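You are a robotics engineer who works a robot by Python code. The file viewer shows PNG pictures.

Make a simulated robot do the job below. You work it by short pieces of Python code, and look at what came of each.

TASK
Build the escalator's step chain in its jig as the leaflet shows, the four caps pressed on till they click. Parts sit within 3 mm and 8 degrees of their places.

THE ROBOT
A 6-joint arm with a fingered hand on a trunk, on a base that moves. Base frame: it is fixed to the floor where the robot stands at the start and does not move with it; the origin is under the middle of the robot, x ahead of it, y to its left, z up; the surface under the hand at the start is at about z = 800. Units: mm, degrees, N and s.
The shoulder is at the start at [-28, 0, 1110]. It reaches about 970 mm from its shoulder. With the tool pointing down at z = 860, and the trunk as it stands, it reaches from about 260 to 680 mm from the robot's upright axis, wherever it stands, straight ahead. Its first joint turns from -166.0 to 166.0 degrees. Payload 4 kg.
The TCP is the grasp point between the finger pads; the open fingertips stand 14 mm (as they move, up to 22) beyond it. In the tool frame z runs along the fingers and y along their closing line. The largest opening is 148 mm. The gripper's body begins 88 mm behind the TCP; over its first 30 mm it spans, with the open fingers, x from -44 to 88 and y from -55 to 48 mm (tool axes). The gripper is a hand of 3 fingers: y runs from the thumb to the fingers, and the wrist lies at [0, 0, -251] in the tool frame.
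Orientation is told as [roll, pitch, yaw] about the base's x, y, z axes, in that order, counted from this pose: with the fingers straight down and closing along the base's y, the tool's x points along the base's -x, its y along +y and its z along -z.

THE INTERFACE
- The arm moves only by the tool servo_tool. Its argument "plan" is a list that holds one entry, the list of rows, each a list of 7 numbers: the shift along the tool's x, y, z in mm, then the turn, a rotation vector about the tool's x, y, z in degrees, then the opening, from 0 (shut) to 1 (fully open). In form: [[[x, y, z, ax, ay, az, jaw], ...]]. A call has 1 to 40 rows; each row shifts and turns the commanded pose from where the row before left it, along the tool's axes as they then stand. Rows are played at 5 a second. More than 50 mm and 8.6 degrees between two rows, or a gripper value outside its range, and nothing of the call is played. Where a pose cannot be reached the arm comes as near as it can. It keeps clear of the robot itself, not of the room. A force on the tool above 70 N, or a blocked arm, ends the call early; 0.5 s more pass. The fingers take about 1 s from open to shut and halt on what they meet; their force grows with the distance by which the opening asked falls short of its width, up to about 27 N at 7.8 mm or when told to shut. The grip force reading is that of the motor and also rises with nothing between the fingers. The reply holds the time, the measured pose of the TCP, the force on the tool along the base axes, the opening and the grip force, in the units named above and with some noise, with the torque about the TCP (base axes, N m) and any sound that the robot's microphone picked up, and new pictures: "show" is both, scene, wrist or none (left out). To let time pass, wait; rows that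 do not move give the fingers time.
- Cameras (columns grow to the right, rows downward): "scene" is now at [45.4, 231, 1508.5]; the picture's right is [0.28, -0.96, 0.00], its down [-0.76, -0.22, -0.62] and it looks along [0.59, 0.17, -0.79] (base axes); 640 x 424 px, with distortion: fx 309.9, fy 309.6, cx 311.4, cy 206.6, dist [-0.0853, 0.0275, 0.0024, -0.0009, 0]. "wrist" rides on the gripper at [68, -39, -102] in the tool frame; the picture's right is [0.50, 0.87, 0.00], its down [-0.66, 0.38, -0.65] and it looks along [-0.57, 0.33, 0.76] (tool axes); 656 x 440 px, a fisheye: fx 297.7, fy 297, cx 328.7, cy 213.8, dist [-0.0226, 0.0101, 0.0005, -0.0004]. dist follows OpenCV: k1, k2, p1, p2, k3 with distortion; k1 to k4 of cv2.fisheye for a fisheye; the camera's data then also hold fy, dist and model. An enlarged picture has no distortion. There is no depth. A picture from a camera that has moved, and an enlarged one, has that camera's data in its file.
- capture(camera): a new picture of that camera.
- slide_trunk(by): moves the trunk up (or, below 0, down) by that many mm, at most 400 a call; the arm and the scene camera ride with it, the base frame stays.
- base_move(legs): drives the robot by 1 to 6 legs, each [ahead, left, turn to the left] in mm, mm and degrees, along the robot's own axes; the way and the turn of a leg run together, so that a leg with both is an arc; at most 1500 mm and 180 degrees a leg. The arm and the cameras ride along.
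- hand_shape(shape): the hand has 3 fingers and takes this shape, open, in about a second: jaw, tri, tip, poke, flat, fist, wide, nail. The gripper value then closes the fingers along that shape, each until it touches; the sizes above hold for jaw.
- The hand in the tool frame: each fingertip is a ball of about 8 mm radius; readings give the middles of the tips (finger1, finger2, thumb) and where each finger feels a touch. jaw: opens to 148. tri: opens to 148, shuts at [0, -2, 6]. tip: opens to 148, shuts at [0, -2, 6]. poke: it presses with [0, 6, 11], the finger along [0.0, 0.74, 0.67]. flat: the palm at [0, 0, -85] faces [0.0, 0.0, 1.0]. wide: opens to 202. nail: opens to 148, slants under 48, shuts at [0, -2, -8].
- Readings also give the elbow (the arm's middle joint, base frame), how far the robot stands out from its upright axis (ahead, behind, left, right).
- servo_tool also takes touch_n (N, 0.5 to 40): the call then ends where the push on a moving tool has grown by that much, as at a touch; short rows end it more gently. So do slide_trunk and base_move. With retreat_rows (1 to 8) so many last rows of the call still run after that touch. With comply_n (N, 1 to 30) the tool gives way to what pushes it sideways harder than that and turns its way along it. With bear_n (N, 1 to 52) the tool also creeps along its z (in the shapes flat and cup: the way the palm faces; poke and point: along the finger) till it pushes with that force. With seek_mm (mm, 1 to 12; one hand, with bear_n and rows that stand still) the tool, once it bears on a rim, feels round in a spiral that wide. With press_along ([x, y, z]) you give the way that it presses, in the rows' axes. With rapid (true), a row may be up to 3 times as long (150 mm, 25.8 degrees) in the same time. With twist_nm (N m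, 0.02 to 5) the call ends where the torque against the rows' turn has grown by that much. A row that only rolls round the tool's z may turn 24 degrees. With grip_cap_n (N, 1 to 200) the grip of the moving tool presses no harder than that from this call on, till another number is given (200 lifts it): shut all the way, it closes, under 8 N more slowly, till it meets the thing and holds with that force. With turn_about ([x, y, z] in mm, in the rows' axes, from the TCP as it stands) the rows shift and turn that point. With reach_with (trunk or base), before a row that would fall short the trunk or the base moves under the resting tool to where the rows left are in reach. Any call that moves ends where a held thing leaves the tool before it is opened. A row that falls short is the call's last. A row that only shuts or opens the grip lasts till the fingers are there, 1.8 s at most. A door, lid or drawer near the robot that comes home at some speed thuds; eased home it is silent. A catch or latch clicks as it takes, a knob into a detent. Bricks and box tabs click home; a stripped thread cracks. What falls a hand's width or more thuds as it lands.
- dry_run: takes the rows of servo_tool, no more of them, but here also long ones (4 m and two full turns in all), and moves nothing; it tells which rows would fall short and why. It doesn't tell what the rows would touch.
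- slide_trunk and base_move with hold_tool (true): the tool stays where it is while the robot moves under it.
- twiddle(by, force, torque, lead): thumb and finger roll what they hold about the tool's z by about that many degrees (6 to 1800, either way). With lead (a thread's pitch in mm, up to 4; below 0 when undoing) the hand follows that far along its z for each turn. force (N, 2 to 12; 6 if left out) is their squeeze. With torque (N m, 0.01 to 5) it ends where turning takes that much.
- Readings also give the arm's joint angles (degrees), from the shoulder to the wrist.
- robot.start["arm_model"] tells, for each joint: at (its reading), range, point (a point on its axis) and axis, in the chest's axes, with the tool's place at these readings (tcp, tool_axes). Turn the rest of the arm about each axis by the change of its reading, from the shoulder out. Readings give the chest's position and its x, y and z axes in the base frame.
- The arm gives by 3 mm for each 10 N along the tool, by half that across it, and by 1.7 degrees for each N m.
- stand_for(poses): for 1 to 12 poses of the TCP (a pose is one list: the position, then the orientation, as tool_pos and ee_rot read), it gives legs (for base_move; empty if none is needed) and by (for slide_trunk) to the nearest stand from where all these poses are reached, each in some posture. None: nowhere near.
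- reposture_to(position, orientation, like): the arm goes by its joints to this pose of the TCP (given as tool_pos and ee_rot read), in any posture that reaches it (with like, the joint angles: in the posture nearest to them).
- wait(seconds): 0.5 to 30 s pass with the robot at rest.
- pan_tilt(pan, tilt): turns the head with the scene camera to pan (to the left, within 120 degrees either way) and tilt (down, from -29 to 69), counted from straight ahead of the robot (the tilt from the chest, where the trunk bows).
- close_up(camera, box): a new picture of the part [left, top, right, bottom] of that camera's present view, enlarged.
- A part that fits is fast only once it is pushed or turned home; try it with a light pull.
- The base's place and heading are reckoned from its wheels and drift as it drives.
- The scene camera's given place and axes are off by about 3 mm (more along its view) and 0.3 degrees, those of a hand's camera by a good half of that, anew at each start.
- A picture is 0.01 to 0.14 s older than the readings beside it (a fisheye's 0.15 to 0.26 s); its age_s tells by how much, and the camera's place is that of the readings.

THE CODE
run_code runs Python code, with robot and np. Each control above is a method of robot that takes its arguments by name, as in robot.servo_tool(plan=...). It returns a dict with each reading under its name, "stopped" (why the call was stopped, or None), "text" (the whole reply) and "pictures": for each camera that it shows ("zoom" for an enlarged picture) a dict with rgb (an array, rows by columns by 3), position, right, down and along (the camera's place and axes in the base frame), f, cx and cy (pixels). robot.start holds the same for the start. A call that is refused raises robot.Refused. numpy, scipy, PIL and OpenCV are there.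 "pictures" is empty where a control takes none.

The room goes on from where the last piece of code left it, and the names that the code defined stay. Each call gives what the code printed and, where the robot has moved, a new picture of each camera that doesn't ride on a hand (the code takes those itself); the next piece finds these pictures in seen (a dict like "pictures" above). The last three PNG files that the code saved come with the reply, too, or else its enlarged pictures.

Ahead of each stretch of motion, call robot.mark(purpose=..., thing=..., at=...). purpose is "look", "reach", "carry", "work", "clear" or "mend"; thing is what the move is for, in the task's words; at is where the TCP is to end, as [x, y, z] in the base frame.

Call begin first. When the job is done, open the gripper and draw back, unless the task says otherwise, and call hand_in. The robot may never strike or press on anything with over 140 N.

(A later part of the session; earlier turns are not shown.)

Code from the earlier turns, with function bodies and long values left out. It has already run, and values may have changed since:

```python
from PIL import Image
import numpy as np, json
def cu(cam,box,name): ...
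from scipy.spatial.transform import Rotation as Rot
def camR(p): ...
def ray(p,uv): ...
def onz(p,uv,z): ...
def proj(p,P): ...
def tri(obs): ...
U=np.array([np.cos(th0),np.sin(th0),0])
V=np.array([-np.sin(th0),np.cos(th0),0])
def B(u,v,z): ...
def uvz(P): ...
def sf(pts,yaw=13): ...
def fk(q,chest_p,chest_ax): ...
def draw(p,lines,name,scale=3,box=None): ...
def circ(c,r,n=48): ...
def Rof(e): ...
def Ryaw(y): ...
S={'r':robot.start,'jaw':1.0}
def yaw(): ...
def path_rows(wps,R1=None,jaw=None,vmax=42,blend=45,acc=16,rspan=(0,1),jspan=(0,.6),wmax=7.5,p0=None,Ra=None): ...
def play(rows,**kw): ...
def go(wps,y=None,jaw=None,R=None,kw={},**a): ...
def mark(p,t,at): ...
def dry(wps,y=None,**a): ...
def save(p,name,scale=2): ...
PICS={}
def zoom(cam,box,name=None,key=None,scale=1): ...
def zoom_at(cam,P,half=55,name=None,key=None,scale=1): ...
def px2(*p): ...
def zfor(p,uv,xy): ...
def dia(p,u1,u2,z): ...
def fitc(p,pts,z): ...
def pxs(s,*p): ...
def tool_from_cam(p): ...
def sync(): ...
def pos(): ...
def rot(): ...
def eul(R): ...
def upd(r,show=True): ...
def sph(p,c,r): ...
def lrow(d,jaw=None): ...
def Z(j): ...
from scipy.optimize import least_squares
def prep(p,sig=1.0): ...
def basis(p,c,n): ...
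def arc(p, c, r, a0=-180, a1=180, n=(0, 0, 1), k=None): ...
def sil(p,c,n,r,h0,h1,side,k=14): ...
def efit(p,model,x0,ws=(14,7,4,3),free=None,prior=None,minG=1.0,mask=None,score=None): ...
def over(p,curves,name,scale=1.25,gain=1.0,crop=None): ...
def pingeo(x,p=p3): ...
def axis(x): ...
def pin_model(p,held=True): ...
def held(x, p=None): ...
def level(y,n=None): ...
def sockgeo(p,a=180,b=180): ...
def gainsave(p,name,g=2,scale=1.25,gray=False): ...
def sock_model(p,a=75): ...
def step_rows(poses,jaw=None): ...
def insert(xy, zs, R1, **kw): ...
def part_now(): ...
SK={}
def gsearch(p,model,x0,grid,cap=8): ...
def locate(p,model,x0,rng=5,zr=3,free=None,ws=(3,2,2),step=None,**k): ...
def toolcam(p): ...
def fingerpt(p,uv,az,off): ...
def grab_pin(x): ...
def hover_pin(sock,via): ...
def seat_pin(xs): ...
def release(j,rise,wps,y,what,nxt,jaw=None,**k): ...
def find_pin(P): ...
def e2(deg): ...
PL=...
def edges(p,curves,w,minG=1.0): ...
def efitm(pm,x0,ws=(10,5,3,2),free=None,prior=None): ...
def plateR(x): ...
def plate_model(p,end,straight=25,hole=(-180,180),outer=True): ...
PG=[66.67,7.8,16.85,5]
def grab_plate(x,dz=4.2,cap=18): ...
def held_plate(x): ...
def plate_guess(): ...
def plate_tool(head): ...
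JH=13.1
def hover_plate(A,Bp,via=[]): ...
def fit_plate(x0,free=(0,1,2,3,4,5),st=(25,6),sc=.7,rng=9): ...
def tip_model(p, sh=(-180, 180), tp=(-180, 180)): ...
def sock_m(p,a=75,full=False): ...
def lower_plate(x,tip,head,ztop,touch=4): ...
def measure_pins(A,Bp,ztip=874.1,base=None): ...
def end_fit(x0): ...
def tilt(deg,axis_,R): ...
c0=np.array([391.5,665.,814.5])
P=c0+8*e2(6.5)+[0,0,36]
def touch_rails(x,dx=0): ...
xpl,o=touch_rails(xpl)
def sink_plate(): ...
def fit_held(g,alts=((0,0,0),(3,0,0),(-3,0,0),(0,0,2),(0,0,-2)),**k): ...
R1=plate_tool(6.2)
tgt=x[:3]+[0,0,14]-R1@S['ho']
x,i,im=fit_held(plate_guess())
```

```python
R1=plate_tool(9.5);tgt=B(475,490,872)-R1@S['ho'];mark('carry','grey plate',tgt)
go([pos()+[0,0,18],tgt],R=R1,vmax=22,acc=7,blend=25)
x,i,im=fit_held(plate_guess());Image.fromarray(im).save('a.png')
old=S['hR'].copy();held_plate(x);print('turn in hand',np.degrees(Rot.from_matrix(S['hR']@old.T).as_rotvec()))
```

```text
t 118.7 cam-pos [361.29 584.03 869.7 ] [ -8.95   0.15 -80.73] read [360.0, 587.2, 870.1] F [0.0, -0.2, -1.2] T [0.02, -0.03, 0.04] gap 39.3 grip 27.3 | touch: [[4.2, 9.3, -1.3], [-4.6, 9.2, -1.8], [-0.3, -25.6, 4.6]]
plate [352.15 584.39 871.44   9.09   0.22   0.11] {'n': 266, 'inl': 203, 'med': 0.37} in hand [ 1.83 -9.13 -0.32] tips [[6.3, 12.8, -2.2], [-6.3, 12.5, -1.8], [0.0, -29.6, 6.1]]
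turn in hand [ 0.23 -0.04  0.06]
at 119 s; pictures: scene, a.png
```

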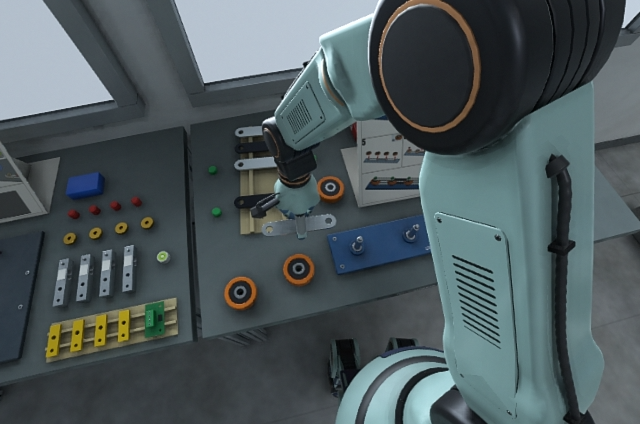

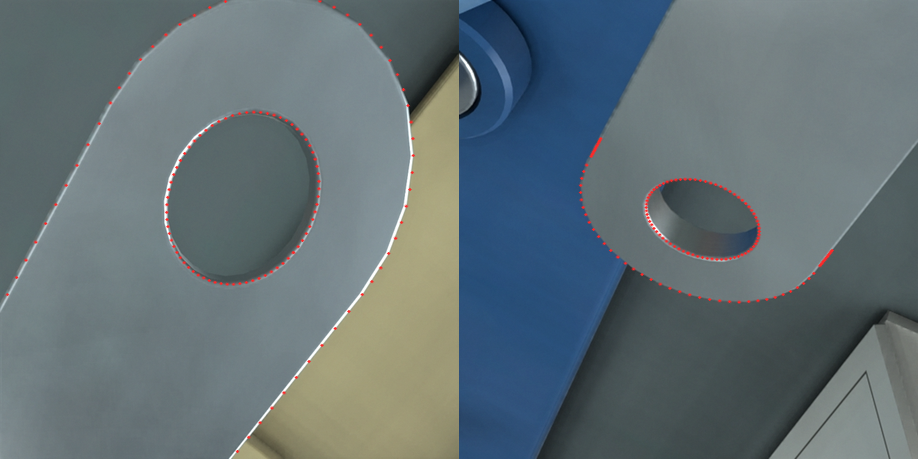

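```python
def measure_pins(A,Bp,ztip=874.1):
    x,i,im=fit_held(plate_guess());held_plate(x)
    za,zb=zoom_at('wrist',np.r_[A[:2],ztip-10],45),zoom_at('wrist',np.r_[Bp[:2],ztip],45)
    ma=tip_model(za);xt,i=locate(za,ma,np.r_[A[:2],ztip],6,0);print('near tip',xt,i)
    mb=tip_model(zb,None);xb,i=locate(zb,mb,np.r_[Bp[:2]+xt[:2]-A[:2],ztip],4,0)
    d=xt-xb;print('far tip',xb,i,np.linalg.norm(d))
    def along(P,p,z): o=p['position'];return o+(P-o)*(z-o[2])/(P[2]-o[2])
    from scipy.optimize import brentq
    z=brentq(lambda z:np.linalg.norm(along(xt,za,z)-along(xb,zb,z))-133.33,ztip-20,ztip+20)
    ta,tb=along(xt,za,z),along(xb,zb,z);d=ta-tb;head=np.degrees(np.arctan2(d[1],d[0]))-90;print('tips',ta,tb,'heading',head)
    Image.fromarray(np.hstack([im,over(za,ma(xt),None,.7,1.3),over(zb,mb(xb),None,.7,1.3)])).save('a.png')
    return x,ta,tb,head
R1=plate_tool(JH);c=(SK[1]+SK[2])/2+24*e2(JH);c[2]=893;tgt=c-R1@S['ho'];mark('carry','grey plate',tgt)
go([B(470,420,896),tgt],R=R1,vmax=26,acc=8,blend=30)
xpl,ta,tb,head=measure_pins(SK[1]+[-1.5,-1,0],SK[2]+[-1.5,-1,0])
```

```text
t 121.4 cam-pos [370.8  393.96 890.73] [ -8.64  -0.02 -76.72] read [369.7, 396.2, 892.1] F [-0.1, -0.1, -1.0] T [0.0, -0.04, 0.01] gap 39.3 grip 27.5 | touch: [[3.6, 8.9, -0.5], [-4.1, 8.7, -1.4], [0.4, -26.5, 5.1]]
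plate [361.66 393.71 892.4   13.11  -0.11  -0.2 ] {'n': 266, 'inl': 199, 'med': 0.37} in hand [ 1.85 -9.1  -0.31] tips [[6.3, 12.8, -2.2], [-6.3, 12.5, -1.8], [0.0, -29.6, 6.1]]
near tip [320.42 451.28 874.1 ] {'n': 216, 'inl': 121, 'med': 0.7}
far tip [349.96 321.49 874.1 ] {'n': 144, 'inl': 105, 'med': 0.46} 133.11057652622551
tips [320.4  451.27 873.9 ] [349.99 321.26 873.9 ] heading 12.82183509981563
at 121 s; pictures: scene, a.png
```

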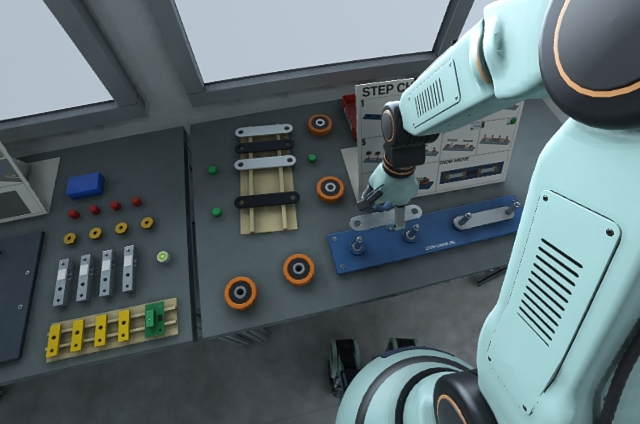

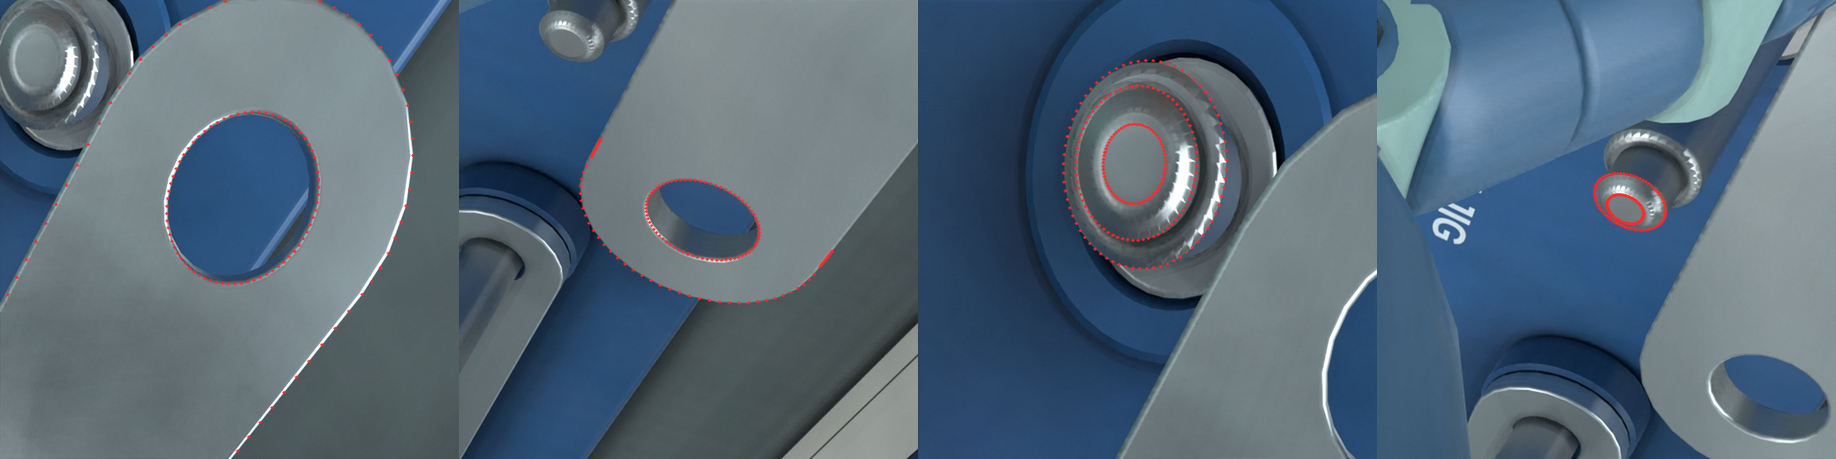

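```python
def over_pins(ta,tb,head):
    R1=plate_tool(head);c=(ta+tb)/2;c[2]=ta[2]+8.5;tgt=c-R1@S['ho'];mark('carry','plate',tgt)
    go([tgt+[2,.5,3],tgt],R=R1,vmax=11,acc=6,blend=5,rspan=(0,.8))
    g=plate_guess();x,i,im=fit_held(g)
    hl=x[:3]+plateR(x)[:,1]*PG[0];za=zoom_at('wrist',hl,45);m=tip_model(za,None)
    xt,i=locate(za,m,np.r_[hl[:2],x[2]-8.5],3.5,0);print('tip',xt,i,'hole',hl,'off',(xt-hl)[:2])
    Image.fromarray(np.hstack([im,over(za,m(xt),None,.7,1.3)])).save('b.png');return x,xt,i
xpl,xt,i=over_pins(ta,tb,head)
assert i['inl']>50 and np.linalg.norm((xt-xpl[:3]-plateR(xpl)[:,1]*PG[0])[:2])<2.5
x=lower_plate(xpl,xt,xpl[3]*.6+head*.4,xt[2]-49.8,touch=5)
```

```text
t 122.8 cam-pos [343.22 383.98 881.84] [ -8.72  -0.06 -76.85] read [344.3, 387.7, 882.5] F [0.5, 0.0, -0.7] T [0.0, 0.04, 0.03] gap 39.3 grip 26.9 | touch: [[3.5, 8.7, -0.4], [-3.8, 8.9, -0.4], [-0.2, -25.4, 4.9]]
plate [334.09 383.75 883.5   12.98  -0.08  -0.27] {'n': 266, 'inl': 196, 'med': 0.4} in hand [ 1.85 -9.1  -0.29] tips [[6.3, 12.8, -2.2], [-6.3, 12.5, -1.8], [0.0, -29.6, 6.1]]
tip [318.18 449.57 875.  ] {'n': 144, 'inl': 65, 'med': 0.79} hole [319.11 448.71 883.19] off [-0.92  0.86]
t 126.4 cam-pos [343.93 386.23 823.17] [ -9.16   0.59 -76.78] read [344.4, 388.5, 824.1] F [-0.4, -0.8, -0.8] T [0.06, 0.02, 0.01] gap 39.3 grip 27.0 | touch: [[4.4, 9.9, -0.4], [-3.4, 8.9, -0.4], [0.3, -26.5, 5.6]] | stopped in row 14: the force on the tool changed by as much as was asked; the commanded pose now lies on the row's line, as far along as the tool got
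rows 14
[334.66 385.74 825.49  13.1   -0.23   0.58] {'n': 266, 'inl': 140, 'med': 0.41} [ 1.66 -9.39 -0.82]
at 126 s; pictures: scene, b.png, a.png
```

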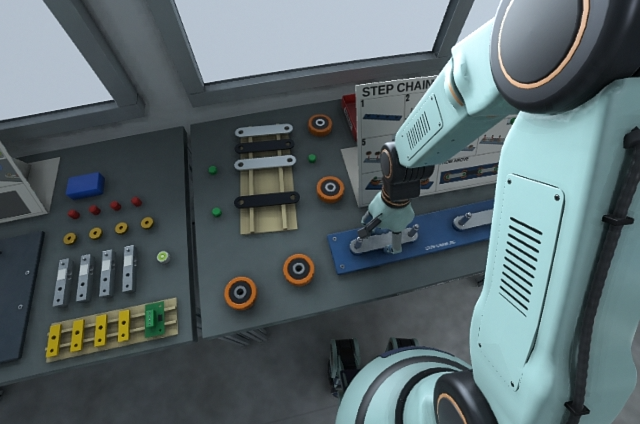

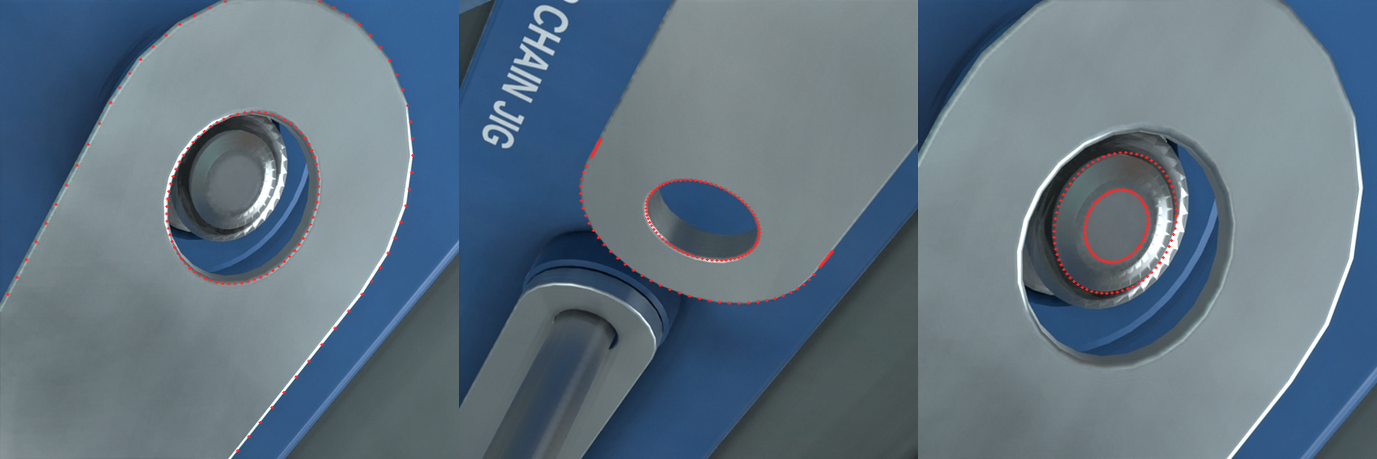

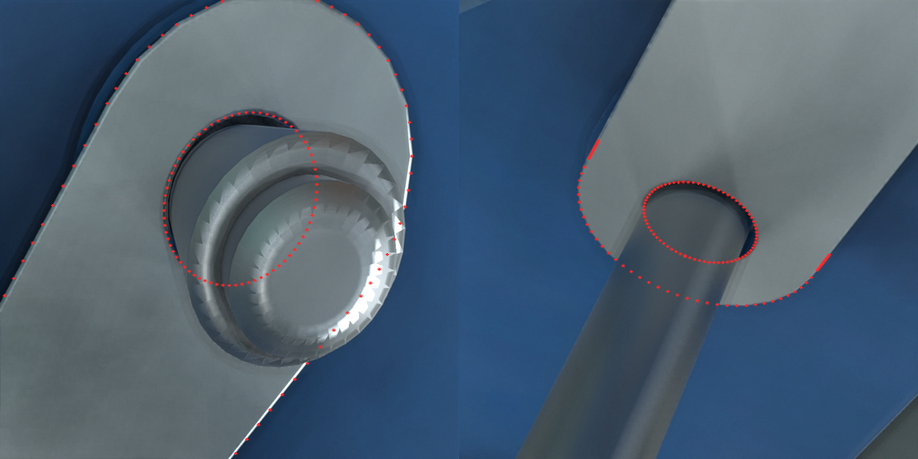

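```python
def up_row(h,j): return [*map(float,rot().T@np.array([0,0,h])),0,0,0,j]
def release_plate(wps,y,nxt,jaw=.365,rise=66,**k):
    rows=[up_row(1,.2),up_row(2.5,.3),up_row(3,.365)];S['jaw']=.365;p0=pos()+[0,0,6.5]
    mark('clear','plate',p0+[0,0,rise]);rows+=path_rows([p0+[0,0,rise]]+wps,Ryaw(y),jaw,p0=p0,**k)
    mark('reach',nxt,wps[-1]);return play(rows)
P=PL[2]+8*e2(6.5)+[0,0,38]
release_plate([P+[-22,-60,42],P],-83.5,'black plate',rise=76,blend=30,rspan=(.15,.8))
x,i,im=fit_plate(np.r_[PL[2],6.4,0,0],free=(0,1,2,3));print(x,i);Image.fromarray(im).save('b.png');xpl=x
assert i['inl']>150
xpl,o=touch_rails(xpl,dx=.6)
```

```text
t 129.8 cam-pos [456.55 673.59 851.43] [  0.21  -0.24 -83.62] read [454.5, 675.7, 852.9] F [0.2, -0.3, -0.7] T [-0.03, 0.01, -0.03] gap 53.2 grip 0.1 | 
[448.62 670.77 816.81   6.47   0.     0.  ] {'n': 266, 'inl': 199, 'med': 0.44}
t 131.9 cam-pos [456.28 671.29 825.42] [  0.3    0.15 -83.49] read [456.1, 674.9, 826.3] F [-0.6, 0.8, 1.2] T [-0.03, 0.0, 0.0] gap 53.3 grip 0.1 | touch: [[35.3, 15.4, 11.8], [-35.3, 15.2, 11.9], -] | stopped in row 7: the force on the tool changed by as much as was asked; the commanded pose now lies on the row's line, as far along as the tool got
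[[29.9, 16.7, 6.1], [-29.2, 16.9, 6.0], [-0.4, -34.7, 6.4]]
[446.93 670.63 817.24   6.66   0.     0.  ] {'n': 266, 'inl': 185, 'med': 0.57} [ 0.38 -9.41  8.13]
at 132 s; pictures: scene, b.png
```

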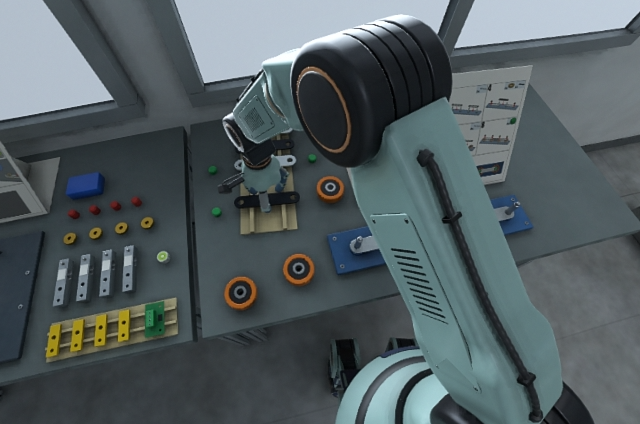

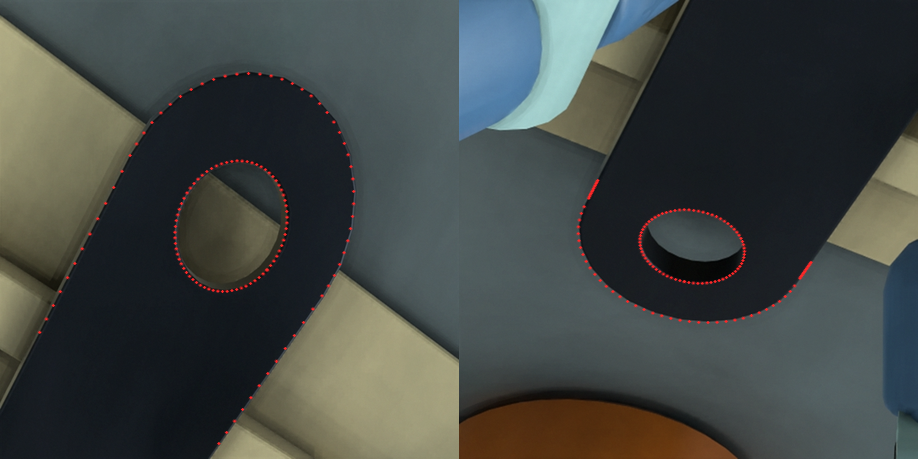

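```python
def sink_plate():
    r=play([[0,0,1.4,0,0,0,.335],[0,0,1.5,0,0,0,.305],[0,0,1.4,0,0,0,.275],[0,0,1.4,0,0,0,.24],[0,0,1.3,0,0,0,.205],[0,0,1.2,0,0,0,.17]],grip_cap_n=4.5);print(r['fingertips'])
    r=play([Z(0),Z(0),Z(0)],grip_cap_n=200)
    x,i,im=fit_held(np.r_[pos()+rot()@[.4,-9.2,-.8],eul(rot())[2]+90,-7,0]);held_plate(x)
    q=zoom_at('wrist',pos()+[0,0,-5],110);Image.fromarray(np.hstack([im,over(q,[],None,.7,1.5)])).save('a.png');return x
xpl=sink_plate()
```

```text
t 133.5 cam-pos [456.82 670.87 818.93] [  0.35   0.26 -83.53] read [456.3, 672.4, 819.0] F [-0.3, -0.4, 3.1] T [-0.05, 0.07, 0.04] gap 48.3 grip 5.0 | touch: [[22.7, 7.5, 5.0], [-22.0, 8.3, 3.3], [0.8, -25.8, 5.2]]
[[22.8, 14.9, 4.7], [-21.9, 15.2, 4.0], [-0.3, -31.0, 4.3]]
t 134.5 cam-pos [457.38 670.84 818.6 ] [  0.11   0.31 -83.62] read [454.8, 673.8, 819.5] F [1.0, -0.6, 2.8] T [0.0, 0.13, -0.02] gap 40.6 grip 27.0 | mean force: [0.39, 0.41, 2.75] | touch: [[4.9, 9.0, -1.6], [-3.6, 9.6, -1.4], [-0.2, -25.8, 4.1]]
plate [447.81 670.17 819.26   6.39  -8.19  -0.03] {'n': 266, 'inl': 187, 'med': 0.47} in hand [ 0.4  -9.59 -0.68] tips [[5.7, 13.1, -2.0], [-5.9, 11.7, -0.8], [0.4, -29.9, 5.4]]
at 135 s; pictures: scene, a.png
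```

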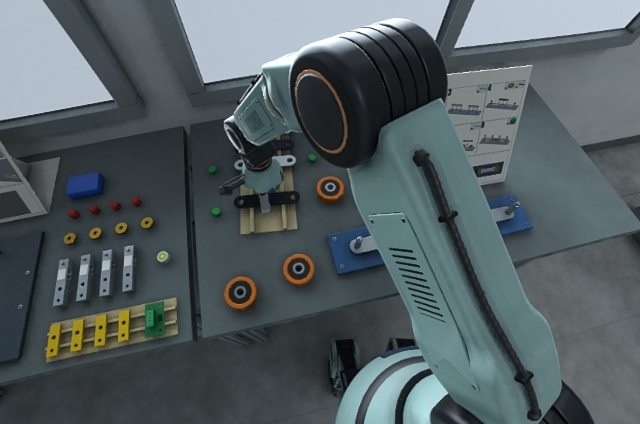

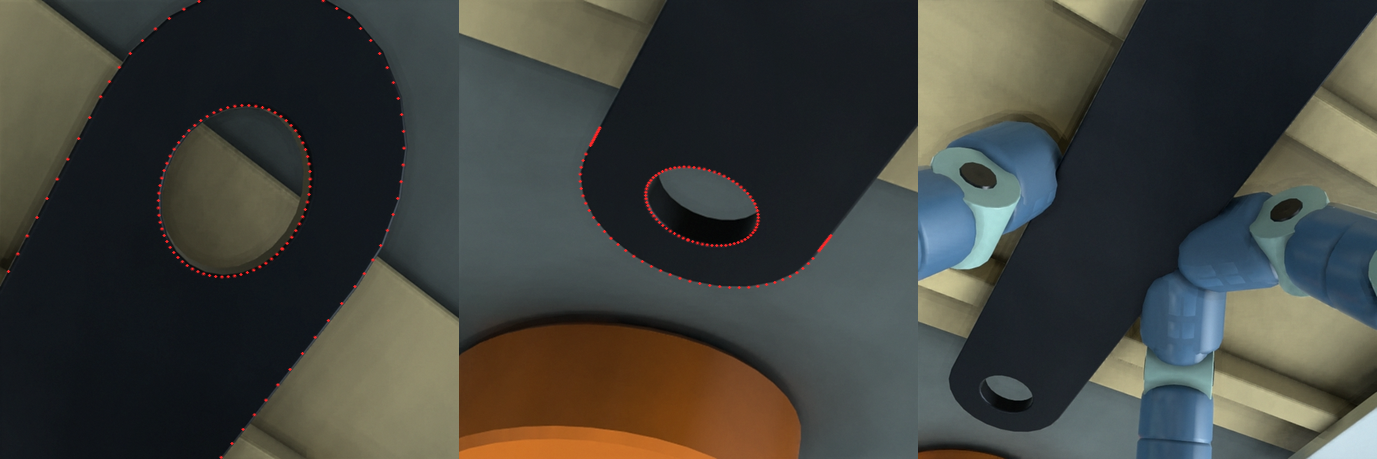

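```python
def carry_plate(A,Bp,via,name):
    R1=plate_tool(JH);c=(A+Bp)/2+24*e2(JH);c[2]=893;tgt=c-R1@S['ho'];mark('carry',name,tgt)
    r=go([pos()+[0,0,45]]+via+[tgt],R=R1,vmax=28,acc=7,blend=32,rspan=(.03,.6))
    assert r['stopped'] is None,r['stopped']
    return measure_pins(A,Bp)
SK[1]=np.array([320.4,451.3,819.3]);SK[2]=np.array([350.3,321,819.3]);SK[3]=np.array([380.6,190,819.3]);SK[4]=np.array([410.9,60,819.3])
xpl,ta,tb,head=carry_plate(SK[2],SK[3],[B(490,430,896)],'black plate')
assert abs(head-JH)<1 and abs(ta[2]-874)<3
xpl,xt,i=over_pins(ta,tb,head)
```

```text
t 139.0 cam-pos [397.26 260.98 893.76] [ -7.86   0.14 -77.17] read [395.7, 265.2, 893.1] F [0.5, -1.4, -1.5] T [0.0, 0.0, -0.02] gap 40.2 grip 26.6 | touch: [[3.7, 8.7, -0.1], [-4.6, 9.2, -1.0], [0.7, -25.3, 4.6]]
plate [387.95 259.36 894.78  13.22   0.09  -0.31] {'n': 266, 'inl': 199, 'med': 0.46} in hand [ 0.49 -9.48  0.27] tips [[5.5, 11.8, -2.4], [-5.9, 11.7, -0.8], [0.4, -29.9, 5.4]]
near tip [349.98 316.89 874.1 ] {'n': 216, 'inl': 81, 'med': 0.74}
far tip [380.75 184.34 874.1 ] {'n': 144, 'inl': 114, 'med': 0.68} 136.0652995094185
tips [350.14 317.02 876.64] [380.28 187.14 876.64] heading 13.066119012627752
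t 140.3 cam-pos [376.32 254.67 882.49] [ -8.34   0.27 -77.08] read [375.3, 257.1, 884.8] F [-0.6, 0.1, -2.3] T [0.0, -0.04, 0.01] gap 40.2 grip 26.6 | touch: [[4.4, 9.1, -1.7], [-4.5, 9.3, -0.4], [-0.1, -26.0, 3.5]]
plate [367.03 253.04 883.59  13.32   0.74  -0.16] {'n': 266, 'inl': 198, 'med': 0.4} in hand [ 0.49 -9.47  0.28] tips [[5.5, 11.8, -2.4], [-5.2, 12.3, -1.7], [0.4, -29.9, 5.4]]
tip [351.03 320.89 875.09] {'n': 144, 'inl': 59, 'med': 0.94} hole [351.67 317.92 883.41] off [-0.65  2.97]
at 140 s; pictures: scene, a.png, b.png
```

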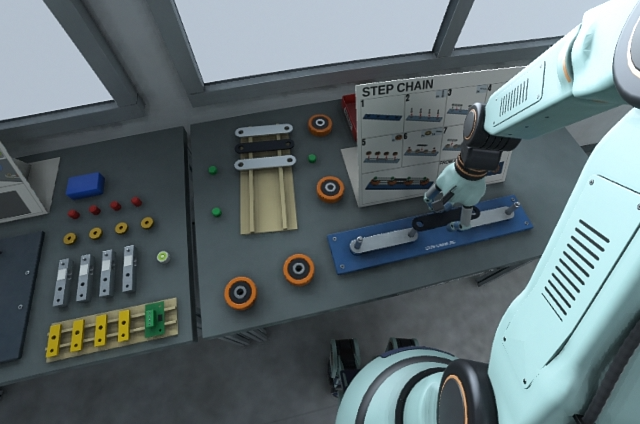

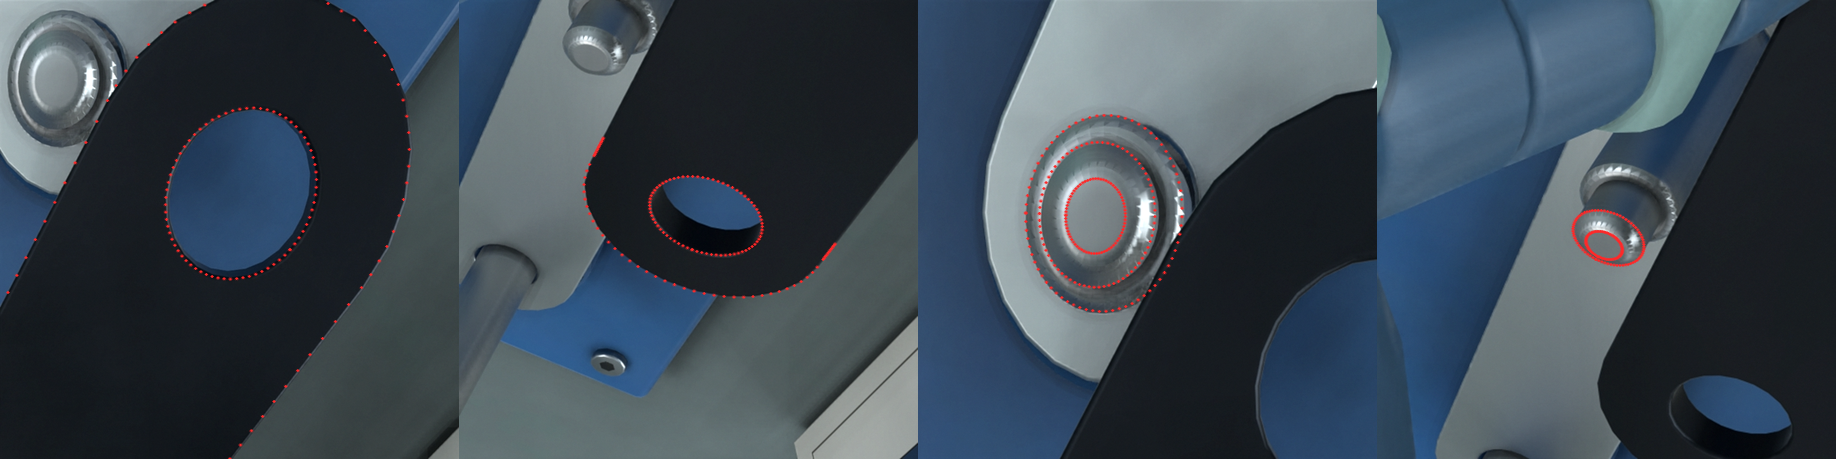

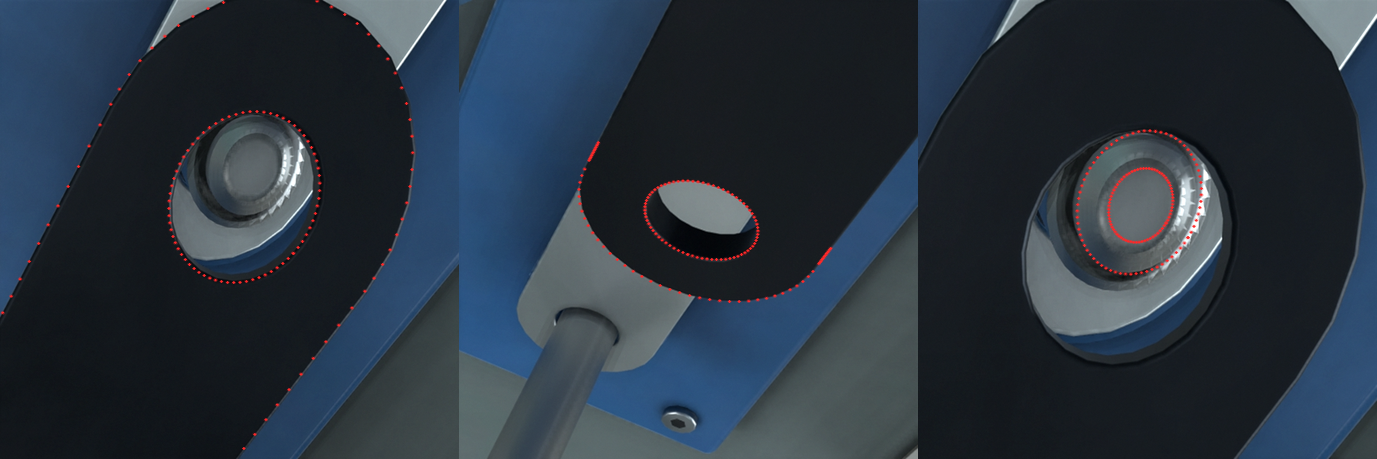

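```python
def through_hole(x):
    hl=x[:3]+plateR(x)[:,1]*PG[0];za=zoom_at('wrist',hl,45);m=tip_model(za,None)
    xt,i=locate(za,m,np.r_[hl[:2],x[2]-8.5],4,0);print('tip',xt,i,'hole',hl,'off',(xt-hl)[:2]);return xt,i,over(za,m(xt),None,.7,1.3)
upd(robot.wait(seconds=.5))
xpl,i,im=fit_held(plate_guess());xt,i,im2=through_hole(xpl)
```

```text
t 140.8 cam-pos [376.4  254.76 882.49] [ -8.36   0.26 -77.08] read [375.4, 257.1, 884.8] F [-0.3, -0.1, -2.4] T [0.0, -0.01, 0.0] gap 40.2 grip 27.0 | mean force: [0.27, -0.19, -1.89] | touch: [[4.6, 9.3, -0.6], [-3.8, 8.5, -1.7], [0.2, -26.2, 3.7]]
plate [367.12 253.13 883.6   13.32   0.74  -0.17] {'n': 266, 'inl': 197, 'med': 0.4} in hand [ 0.49 -9.47  0.28] tips [[5.5, 11.8, -2.4], [-5.2, 12.3, -1.7], [0.4, -29.9, 5.4]]
tip [351.02 320.83 875.1 ] {'n': 144, 'inl': 69, 'med': 0.69} hole [351.76 318.01 883.4 ] off [-0.73  2.82]
at 141 s; pictures: scene, 470_zoom.png, 472_zoom.png, 474_zoom.png
```

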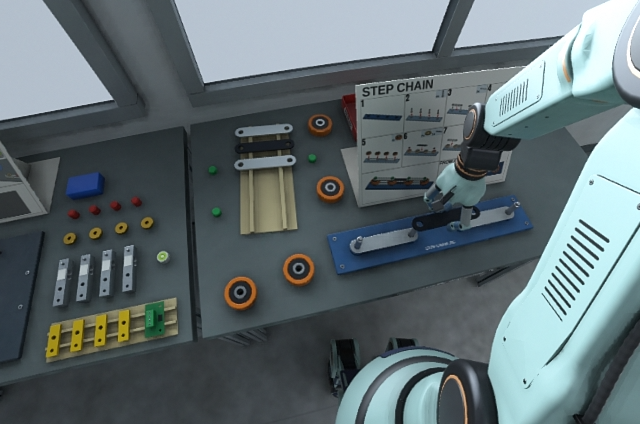

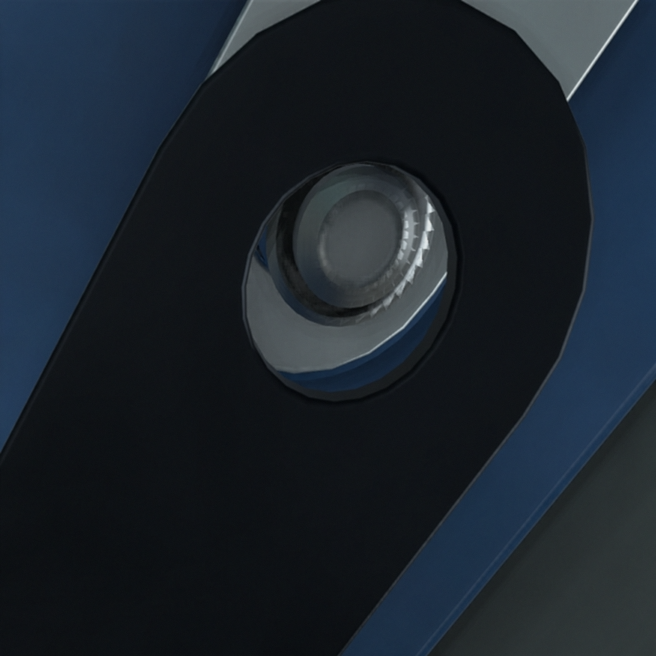

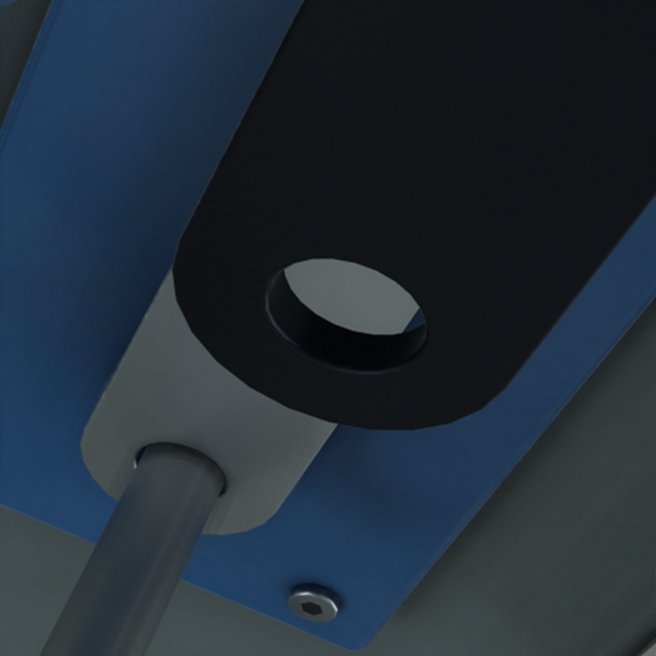

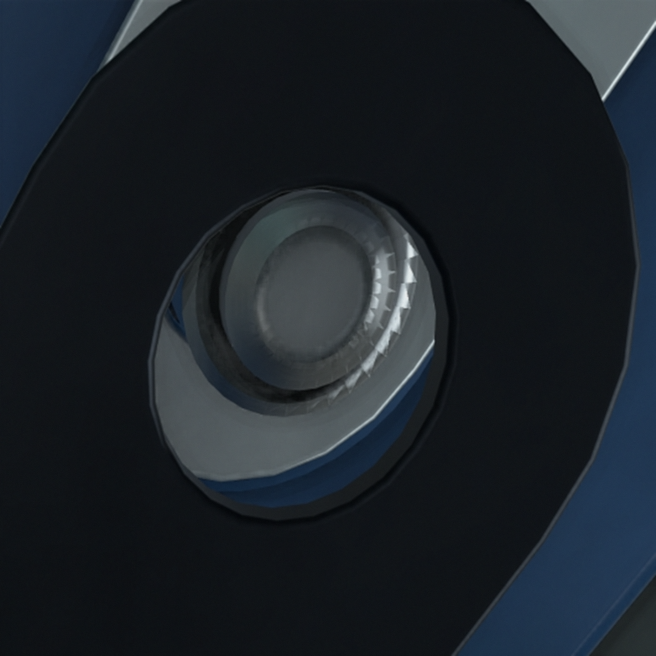

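```python
def lower_plate(x,tip,head,ztop,touch=5):
    held_plate(x);R1=plate_tool(head);c=np.array(tip[:2])-PG[0]*e2(head+90)[:2];z0=x[2]
    zs=[z0-.5,z0-3]+list(np.arange(z0-7.5,ztop+1.5,-5))+[ztop,ztop-2,ztop-3.5]
    mark('carry','plate',np.r_[c,ztop]-R1@S['ho'])
    r=insert(c,zs,R1,touch_n=touch);print('rows',len(zs))
    x,i,im=fit_plate(plate_guess());print(x,i,rot().T@(x[:3]-pos()));Image.fromarray(im).save('a.png');return x
x=lower_plate(xpl,xt,13.15,875.3-44.8)
```

```text
t 144.2 cam-pos [374.89 257.32 829.14] [ -7.35   0.83 -77.08] read [375.1, 259.9, 828.3] F [0.7, -0.6, -1.4] T [-0.03, -0.01, 0.0] gap 40.2 grip 26.8 | touch: [[4.6, 9.0, -1.9], [-3.9, 9.0, -1.3], [0.3, -26.3, 3.8]] | stopped in row 14: the force on the tool changed by as much as was asked; the commanded pose now lies on the row's line, as far along as the tool got
rows 14
[365.66 255.61 830.77  13.3    0.57   0.45] {'n': 266, 'inl': 135, 'med': 0.47} [ 0.42 -9.51 -0.42]
at 144 s; pictures: scene, a.png
```

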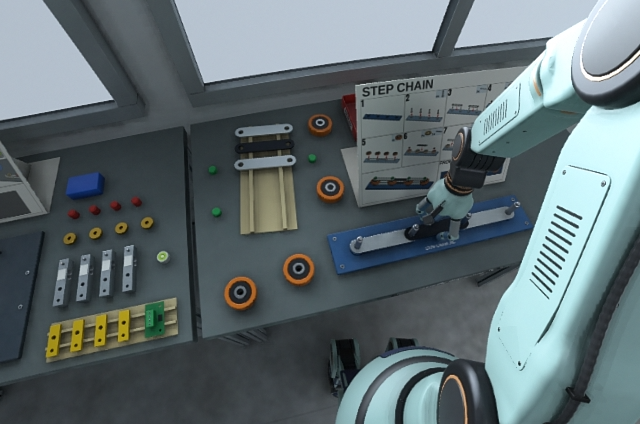

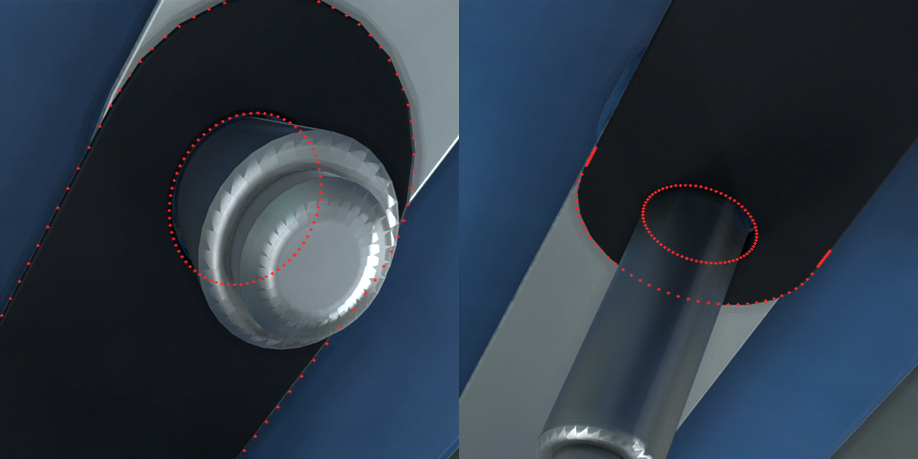

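```python
def bench_base():
    x,y,h=S['r']['robot x, y, heading'];return uvz(np.array([x,y,0]))[:2],h
def drive(u,v):
    (u0,v0),h=bench_base();d=Rot.from_euler('z',-h,degrees=True).apply(U*(u-u0)+V*(v-v0))
    r=upd(robot.base_move(legs=[[float(d[0]),float(d[1]),0]]));print(r['robot x, y, heading'],bench_base(),uvz(pos()));return r
rows=[up_row(1,.2),up_row(2.5,.3),up_row(3,.365)];S['jaw']=.365;p0=pos()+[0,0,6.5];tgt=np.array([p0[0],p0[1],908])
mark('clear','black plate',tgt);play(rows+path_rows([tgt],Ryaw(-70),.9,p0=p0,jspan=(.15,1),rspan=(.3,1),acc=12))
print(bench_base())
mark('reach','washer',pos()+U*60-V*231)
upd(robot.hand_shape(shape='nail'));S['jaw']=1.
r=drive(168,100)
q=robot.close_up(camera='scene',box=[300,290,500,423])['pictures']['zoom'];save(q,'b.png',1)
```

```text
t 146.3 cam-pos [375.15 257.9  907.69] [  0.02  -0.39 -70.11] read [373.5, 261.0, 907.4] F [0.4, 0.2, 0.5] T [0.0, 0.03, 0.02] gap 124.2 grip 0.2 | 
(array([109.  , 331.63]), 0.4)
t 147.2 cam-pos [375.32 257.87 907.53] [ -0.03  -0.37 -70.15] read [373.6, 260.9, 907.3] F [-0.9, 0.2, -0.1] T [0.03, -0.01, -0.02] gap 146.9 grip 0.0 | 
t 149.9 cam-pos [481.52  58.02 906.22] [  0.01  -0.26 -69.83] read [480.0, 60.6, 908.0] F [-0.5, -0.3, 0.5] T [0.0, 0.0, -0.02] gap 146.9 grip 0.0 | 
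[138.7, 147.3, 0.5] (array([168.48, 112.03]), 0.5) [482.14 -52.63 906.22]
at 150 s; pictures: scene, b.png
```

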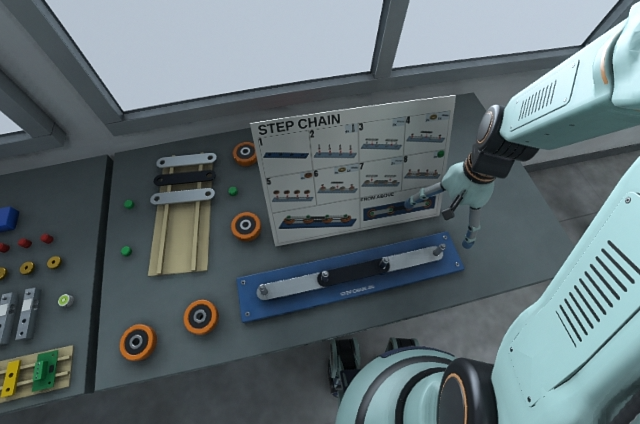

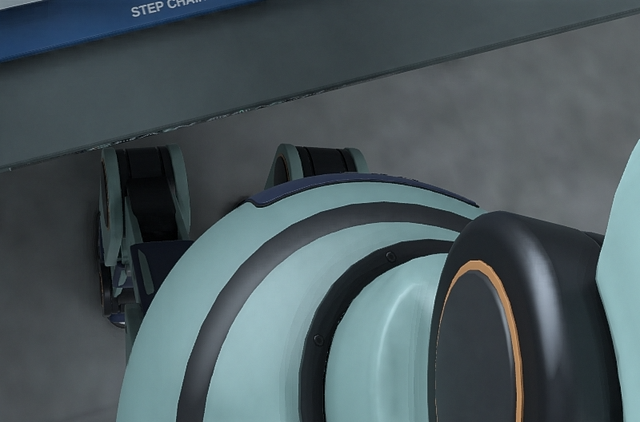

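```python
sc=robot.capture(camera='scene')['pictures']['scene']
print('top',uvz(onz(sc,[(250,122),(455,95)],1061.7)),'bottom',uvz(onz(sc,[(275,246),(441,215)],800)),'pins',uvz(onz(sc,[(264,291),(439,253)],824)))
LF=dict(tl=B(674,324,1062),tr=B(662,-88,1062),bl=B(519,324,798),br=B(508,-89,798))
def leafpts():
    s,t=np.meshgrid(np.linspace(0,1,70),np.linspace(0,1,50));s,t=s.reshape(-1,1),t.reshape(-1,1)
    return (LF['bl']*(1-s)+LF['br']*s)*(1-t)+(LF['tl']*(1-s)+LF['tr']*s)*t
from scipy.spatial import cKDTree
def clearance(wps,R1,jaw=None,**k):
    tree=cKDTree(leafpts());rows=path_rows(wps,R1,jaw,**k);p,R=pos(),rot();r=S['r'];q=np.array(r['joint angles']);out=[]
    for row in rows:
        p=p+R@np.array(row[:3]);R=R@Rot.from_rotvec(np.radians(row[3:6])).as_matrix()
        def res(z):
            P,Rt=fk(np.insert(z,2,0),r['chest position'],r['chest axes']);return np.r_[P[-1]-p,Rot.from_matrix(Rt@R.T).as_rotvec()*300]
        q=np.insert(least_squares(res,np.delete(q,2)).x,2,0);P,_=fk(q,r['chest position'],r['chest axes'])
        fore=tree.query(np.linspace(P[4],P[5],25))[0].min()-47;wr=tree.query(np.linspace(P[5],p-R[:,2]*95,12))[0].min()-52
        rr=8+74*row[6];f=[]
        for az in (30,150,270):
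            e=R@e2(az);f+=list(np.linspace(p+e*rr,p+e*max(68,rr)-R[:,2]*45,5))+list(np.linspace(p+e*68-R[:,2]*45,p+e*45-R[:,2]*100,5))
        fin=tree.query(f)[0].min()-12;cam=tree.query(p+R@[75,-43,-112])[0]-26
        out.append((fore,wr,fin,cam,q[3]))
    out=np.array(out);print('rows',len(rows),'min forearm, wrist, fingers, camera',out.min(0)[:4],'elbow',out[:,4].min().round(),out[:,4].max().round());return out
W1=B(777,-111.6,817)
wps=[B(520,-175,900),B(735,-190,885),W1+[0,0,38]];kw=dict(jspan=(0,.25),rspan=(0.05,.6),blend=55)
o=clearance(wps,Ryaw(10.5),.23,**kw);dry(wps,10.5,**{k:v for k,v in kw.items()})
```

```text
top [[ 678.27  329.85 1061.7 ]
 [ 665.19  -87.   1061.7 ]] bottom [[527.37 334.34 800.  ]
 [516.73 -91.06 800.  ]] pins [[420.8  373.99 824.  ]
 [417.   -32.39 824.  ]]
rows 22 min forearm, wrist, fingers, camera [48.36 41.3  35.43 76.43] elbow 54.0 127.0
every row is in reach
fingertips at the last pose, as now bent (base frame): [[703.0, 97.0, 850.0], [843.0, 122.0, 850.0], [795.0, -12.0, 850.0]]
at 150 s; pictures: scene
```

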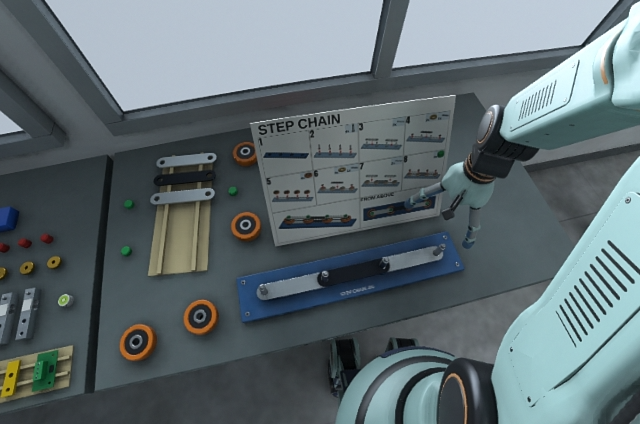

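```python
def clr_pose(p,R,dchest=(0,0,0),ax=None):
    tree=cKDTree(leafpts());r=S['r'];q=np.array(r['joint angles']);cp=np.array(r['chest position'])+dchest;ax=r['chest axes'] if ax is None else ax
    def res(z):
        P,Rt=fk(np.insert(z,2,0),cp,ax);return np.r_[P[-1]-p,Rot.from_matrix(Rt@R.T).as_rotvec()*300]
    s=least_squares(res,np.array([0,50,60,0,60,-90.]));q=np.insert(s.x,2,0);P,_=fk(q,cp,ax)
    return round(tree.query(np.linspace(P[4],P[5],40))[0].min()-47,1),round(q[3]),round(s.cost,1)
for nm,(u,v) in dict(w1=(777,-112),w2=(775,-72),w3=(772,-17),w4=(770,35),cap=(841,-50)).items():
    print(nm,[clr_pose(B(u,v,810),Ryaw(10),d) for d in [(0,0,0),(0,0,55),B(0,-100,55),B(20,-100,55)]])
```

```text
w1 [(np.float64(15.2), 53, np.float64(0.0)), (np.float64(20.4), 50, np.float64(0.0)), (np.float64(29.3), 61, np.float64(0.0)), (np.float64(35.2), 68, np.float64(0.0))]
w2 [(np.float64(18.1), 59, np.float64(0.0)), (np.float64(23.4), 56, np.float64(0.0)), (np.float64(28.9), 65, np.float64(0.0)), (np.float64(34.2), 71, np.float64(0.0))]
w3 [(np.float64(19.7), 65, np.float64(0.0)), (np.float64(24.8), 63, np.float64(0.0)), (np.float64(27.8), 67, np.float64(0.0)), (np.float64(32.6), 74, np.float64(0.0))]
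w4 [(np.float64(19.8), 69, np.float64(0.0)), (np.float64(24.9), 67, np.float64(0.0)), (np.float64(26.1), 68, np.float64(0.0)), (np.float64(30.7), 75, np.float64(0.0))]
cap [(np.float64(-2.8), 20, np.float64(0.0)), (np.float64(-3.2), 12, np.float64(4.8)), (np.float64(29.2), 33, np.float64(0.0)), (np.float64(48.4), 46, np.float64(0.0))]
at 150 s; pictures: none, as the robot has not moved
```

```python
def go(wps,y=None,jaw=None,R=None,kw={},dwell=2,**a):
    rows=path_rows(wps,R if R is not None else (None if y is None else Ryaw(y)),jaw,**a)
    return play(rows+[Z(rows[-1][6])]*dwell,**kw)
wps=[B(520,-175,900),B(735,-190,880),W1+[0,0,26]]
mark('reach','washer',wps[-1]);r=go(wps,y=10.5,jaw=.23,**kw);print(r['fingertips'],r['joint angles'])
save(S['w'],'w.png',1.5);zoom_at('scene',B(700,-100,1080),60,'b.png');
```

```text
t 154.8 cam-pos [782.63  69.08 843.62] [-0.25  0.17 10.48] read [780.7, 69.8, 843.5] F [0.7, -0.4, 0.2] T [0.03, 0.01, 0.03] gap 33.5 grip 0.0 | mean force: [0.29, 0.06, -0.23]
[[20.3, 11.7, -8.4], [-22.1, 12.7, -8.3], [-0.5, -25.6, -7.8]] [6.8, 56.9, 0.0, 54.5, 0.8, 60.3, -107.2]
at 155 s; pictures: scene, w.png, b.png
```

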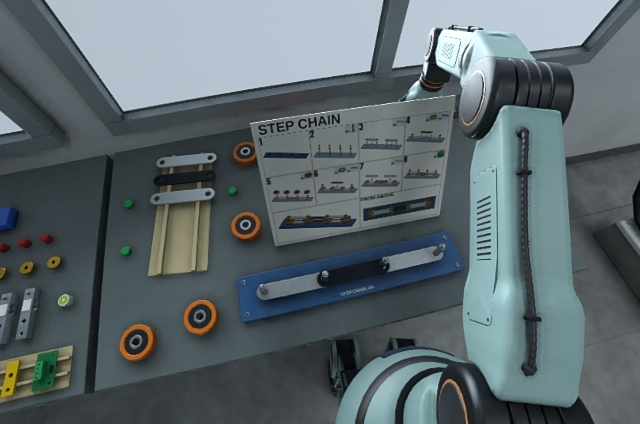

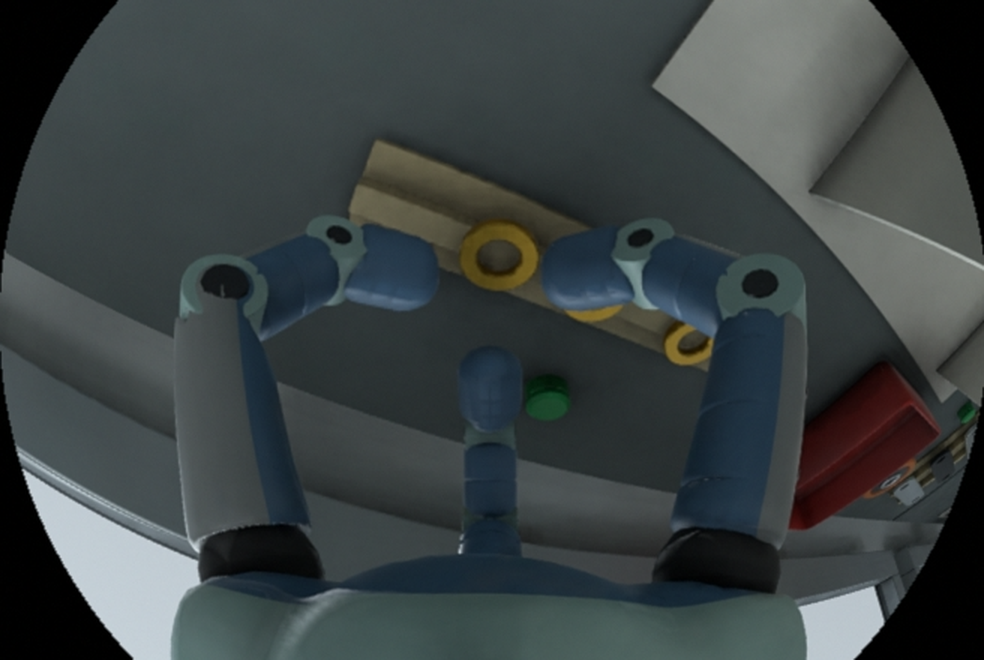

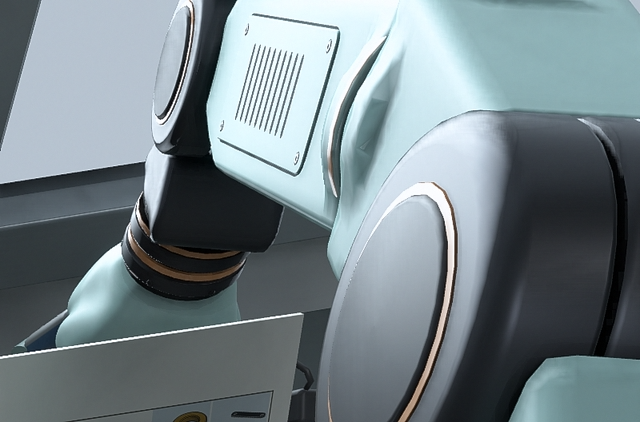

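```python
w=S['w'];P=onz(w,pxs(1.5,499,258),815);q=zoom_at('wrist',P,50)
def wash_geo(p): return lambda x:[arc(p,x[:3],x[3],70,290),arc(p,x[:3],x[4],-180,180),arc(p,x[:3]-[0,0,x[5]],x[3],-60,60)]
x,i=locate(q,wash_geo(q),np.r_[P,13.6,7.8,4.6],2,0,free=[0,1,3,4,5],ws=(6,4,2));print(x,i)
a1=PICS['w1_pin'];P1=onz(a1,px2(540,828),815);y,i=locate(a1,wash_geo(a1),np.r_[P1,13.6,7.8,4.6],2,0,free=[0,1,3,4,5],ws=(4,2));print(y,i)
over(q,wash_geo(q)(x),'a.png',1.4,1.5);
print('rail',onz(w,[pxs(1.5,*u) for u in [(358,183),(349,211),(460,228)]],810))
```

```text
[783.73  74.1  815.    13.77   7.57   4.02] {'n': 140, 'inl': 113, 'med': 0.22}
[782.15  68.45 815.    13.26   8.09   5.02] {'n': 140, 'inl': 140, 'med': 0.09}
rail [[793.12  19.66 810.  ]
 [804.29  22.68 810.  ]
 [785.28  57.45 810.  ]]
at 155 s; pictures: a.png
```

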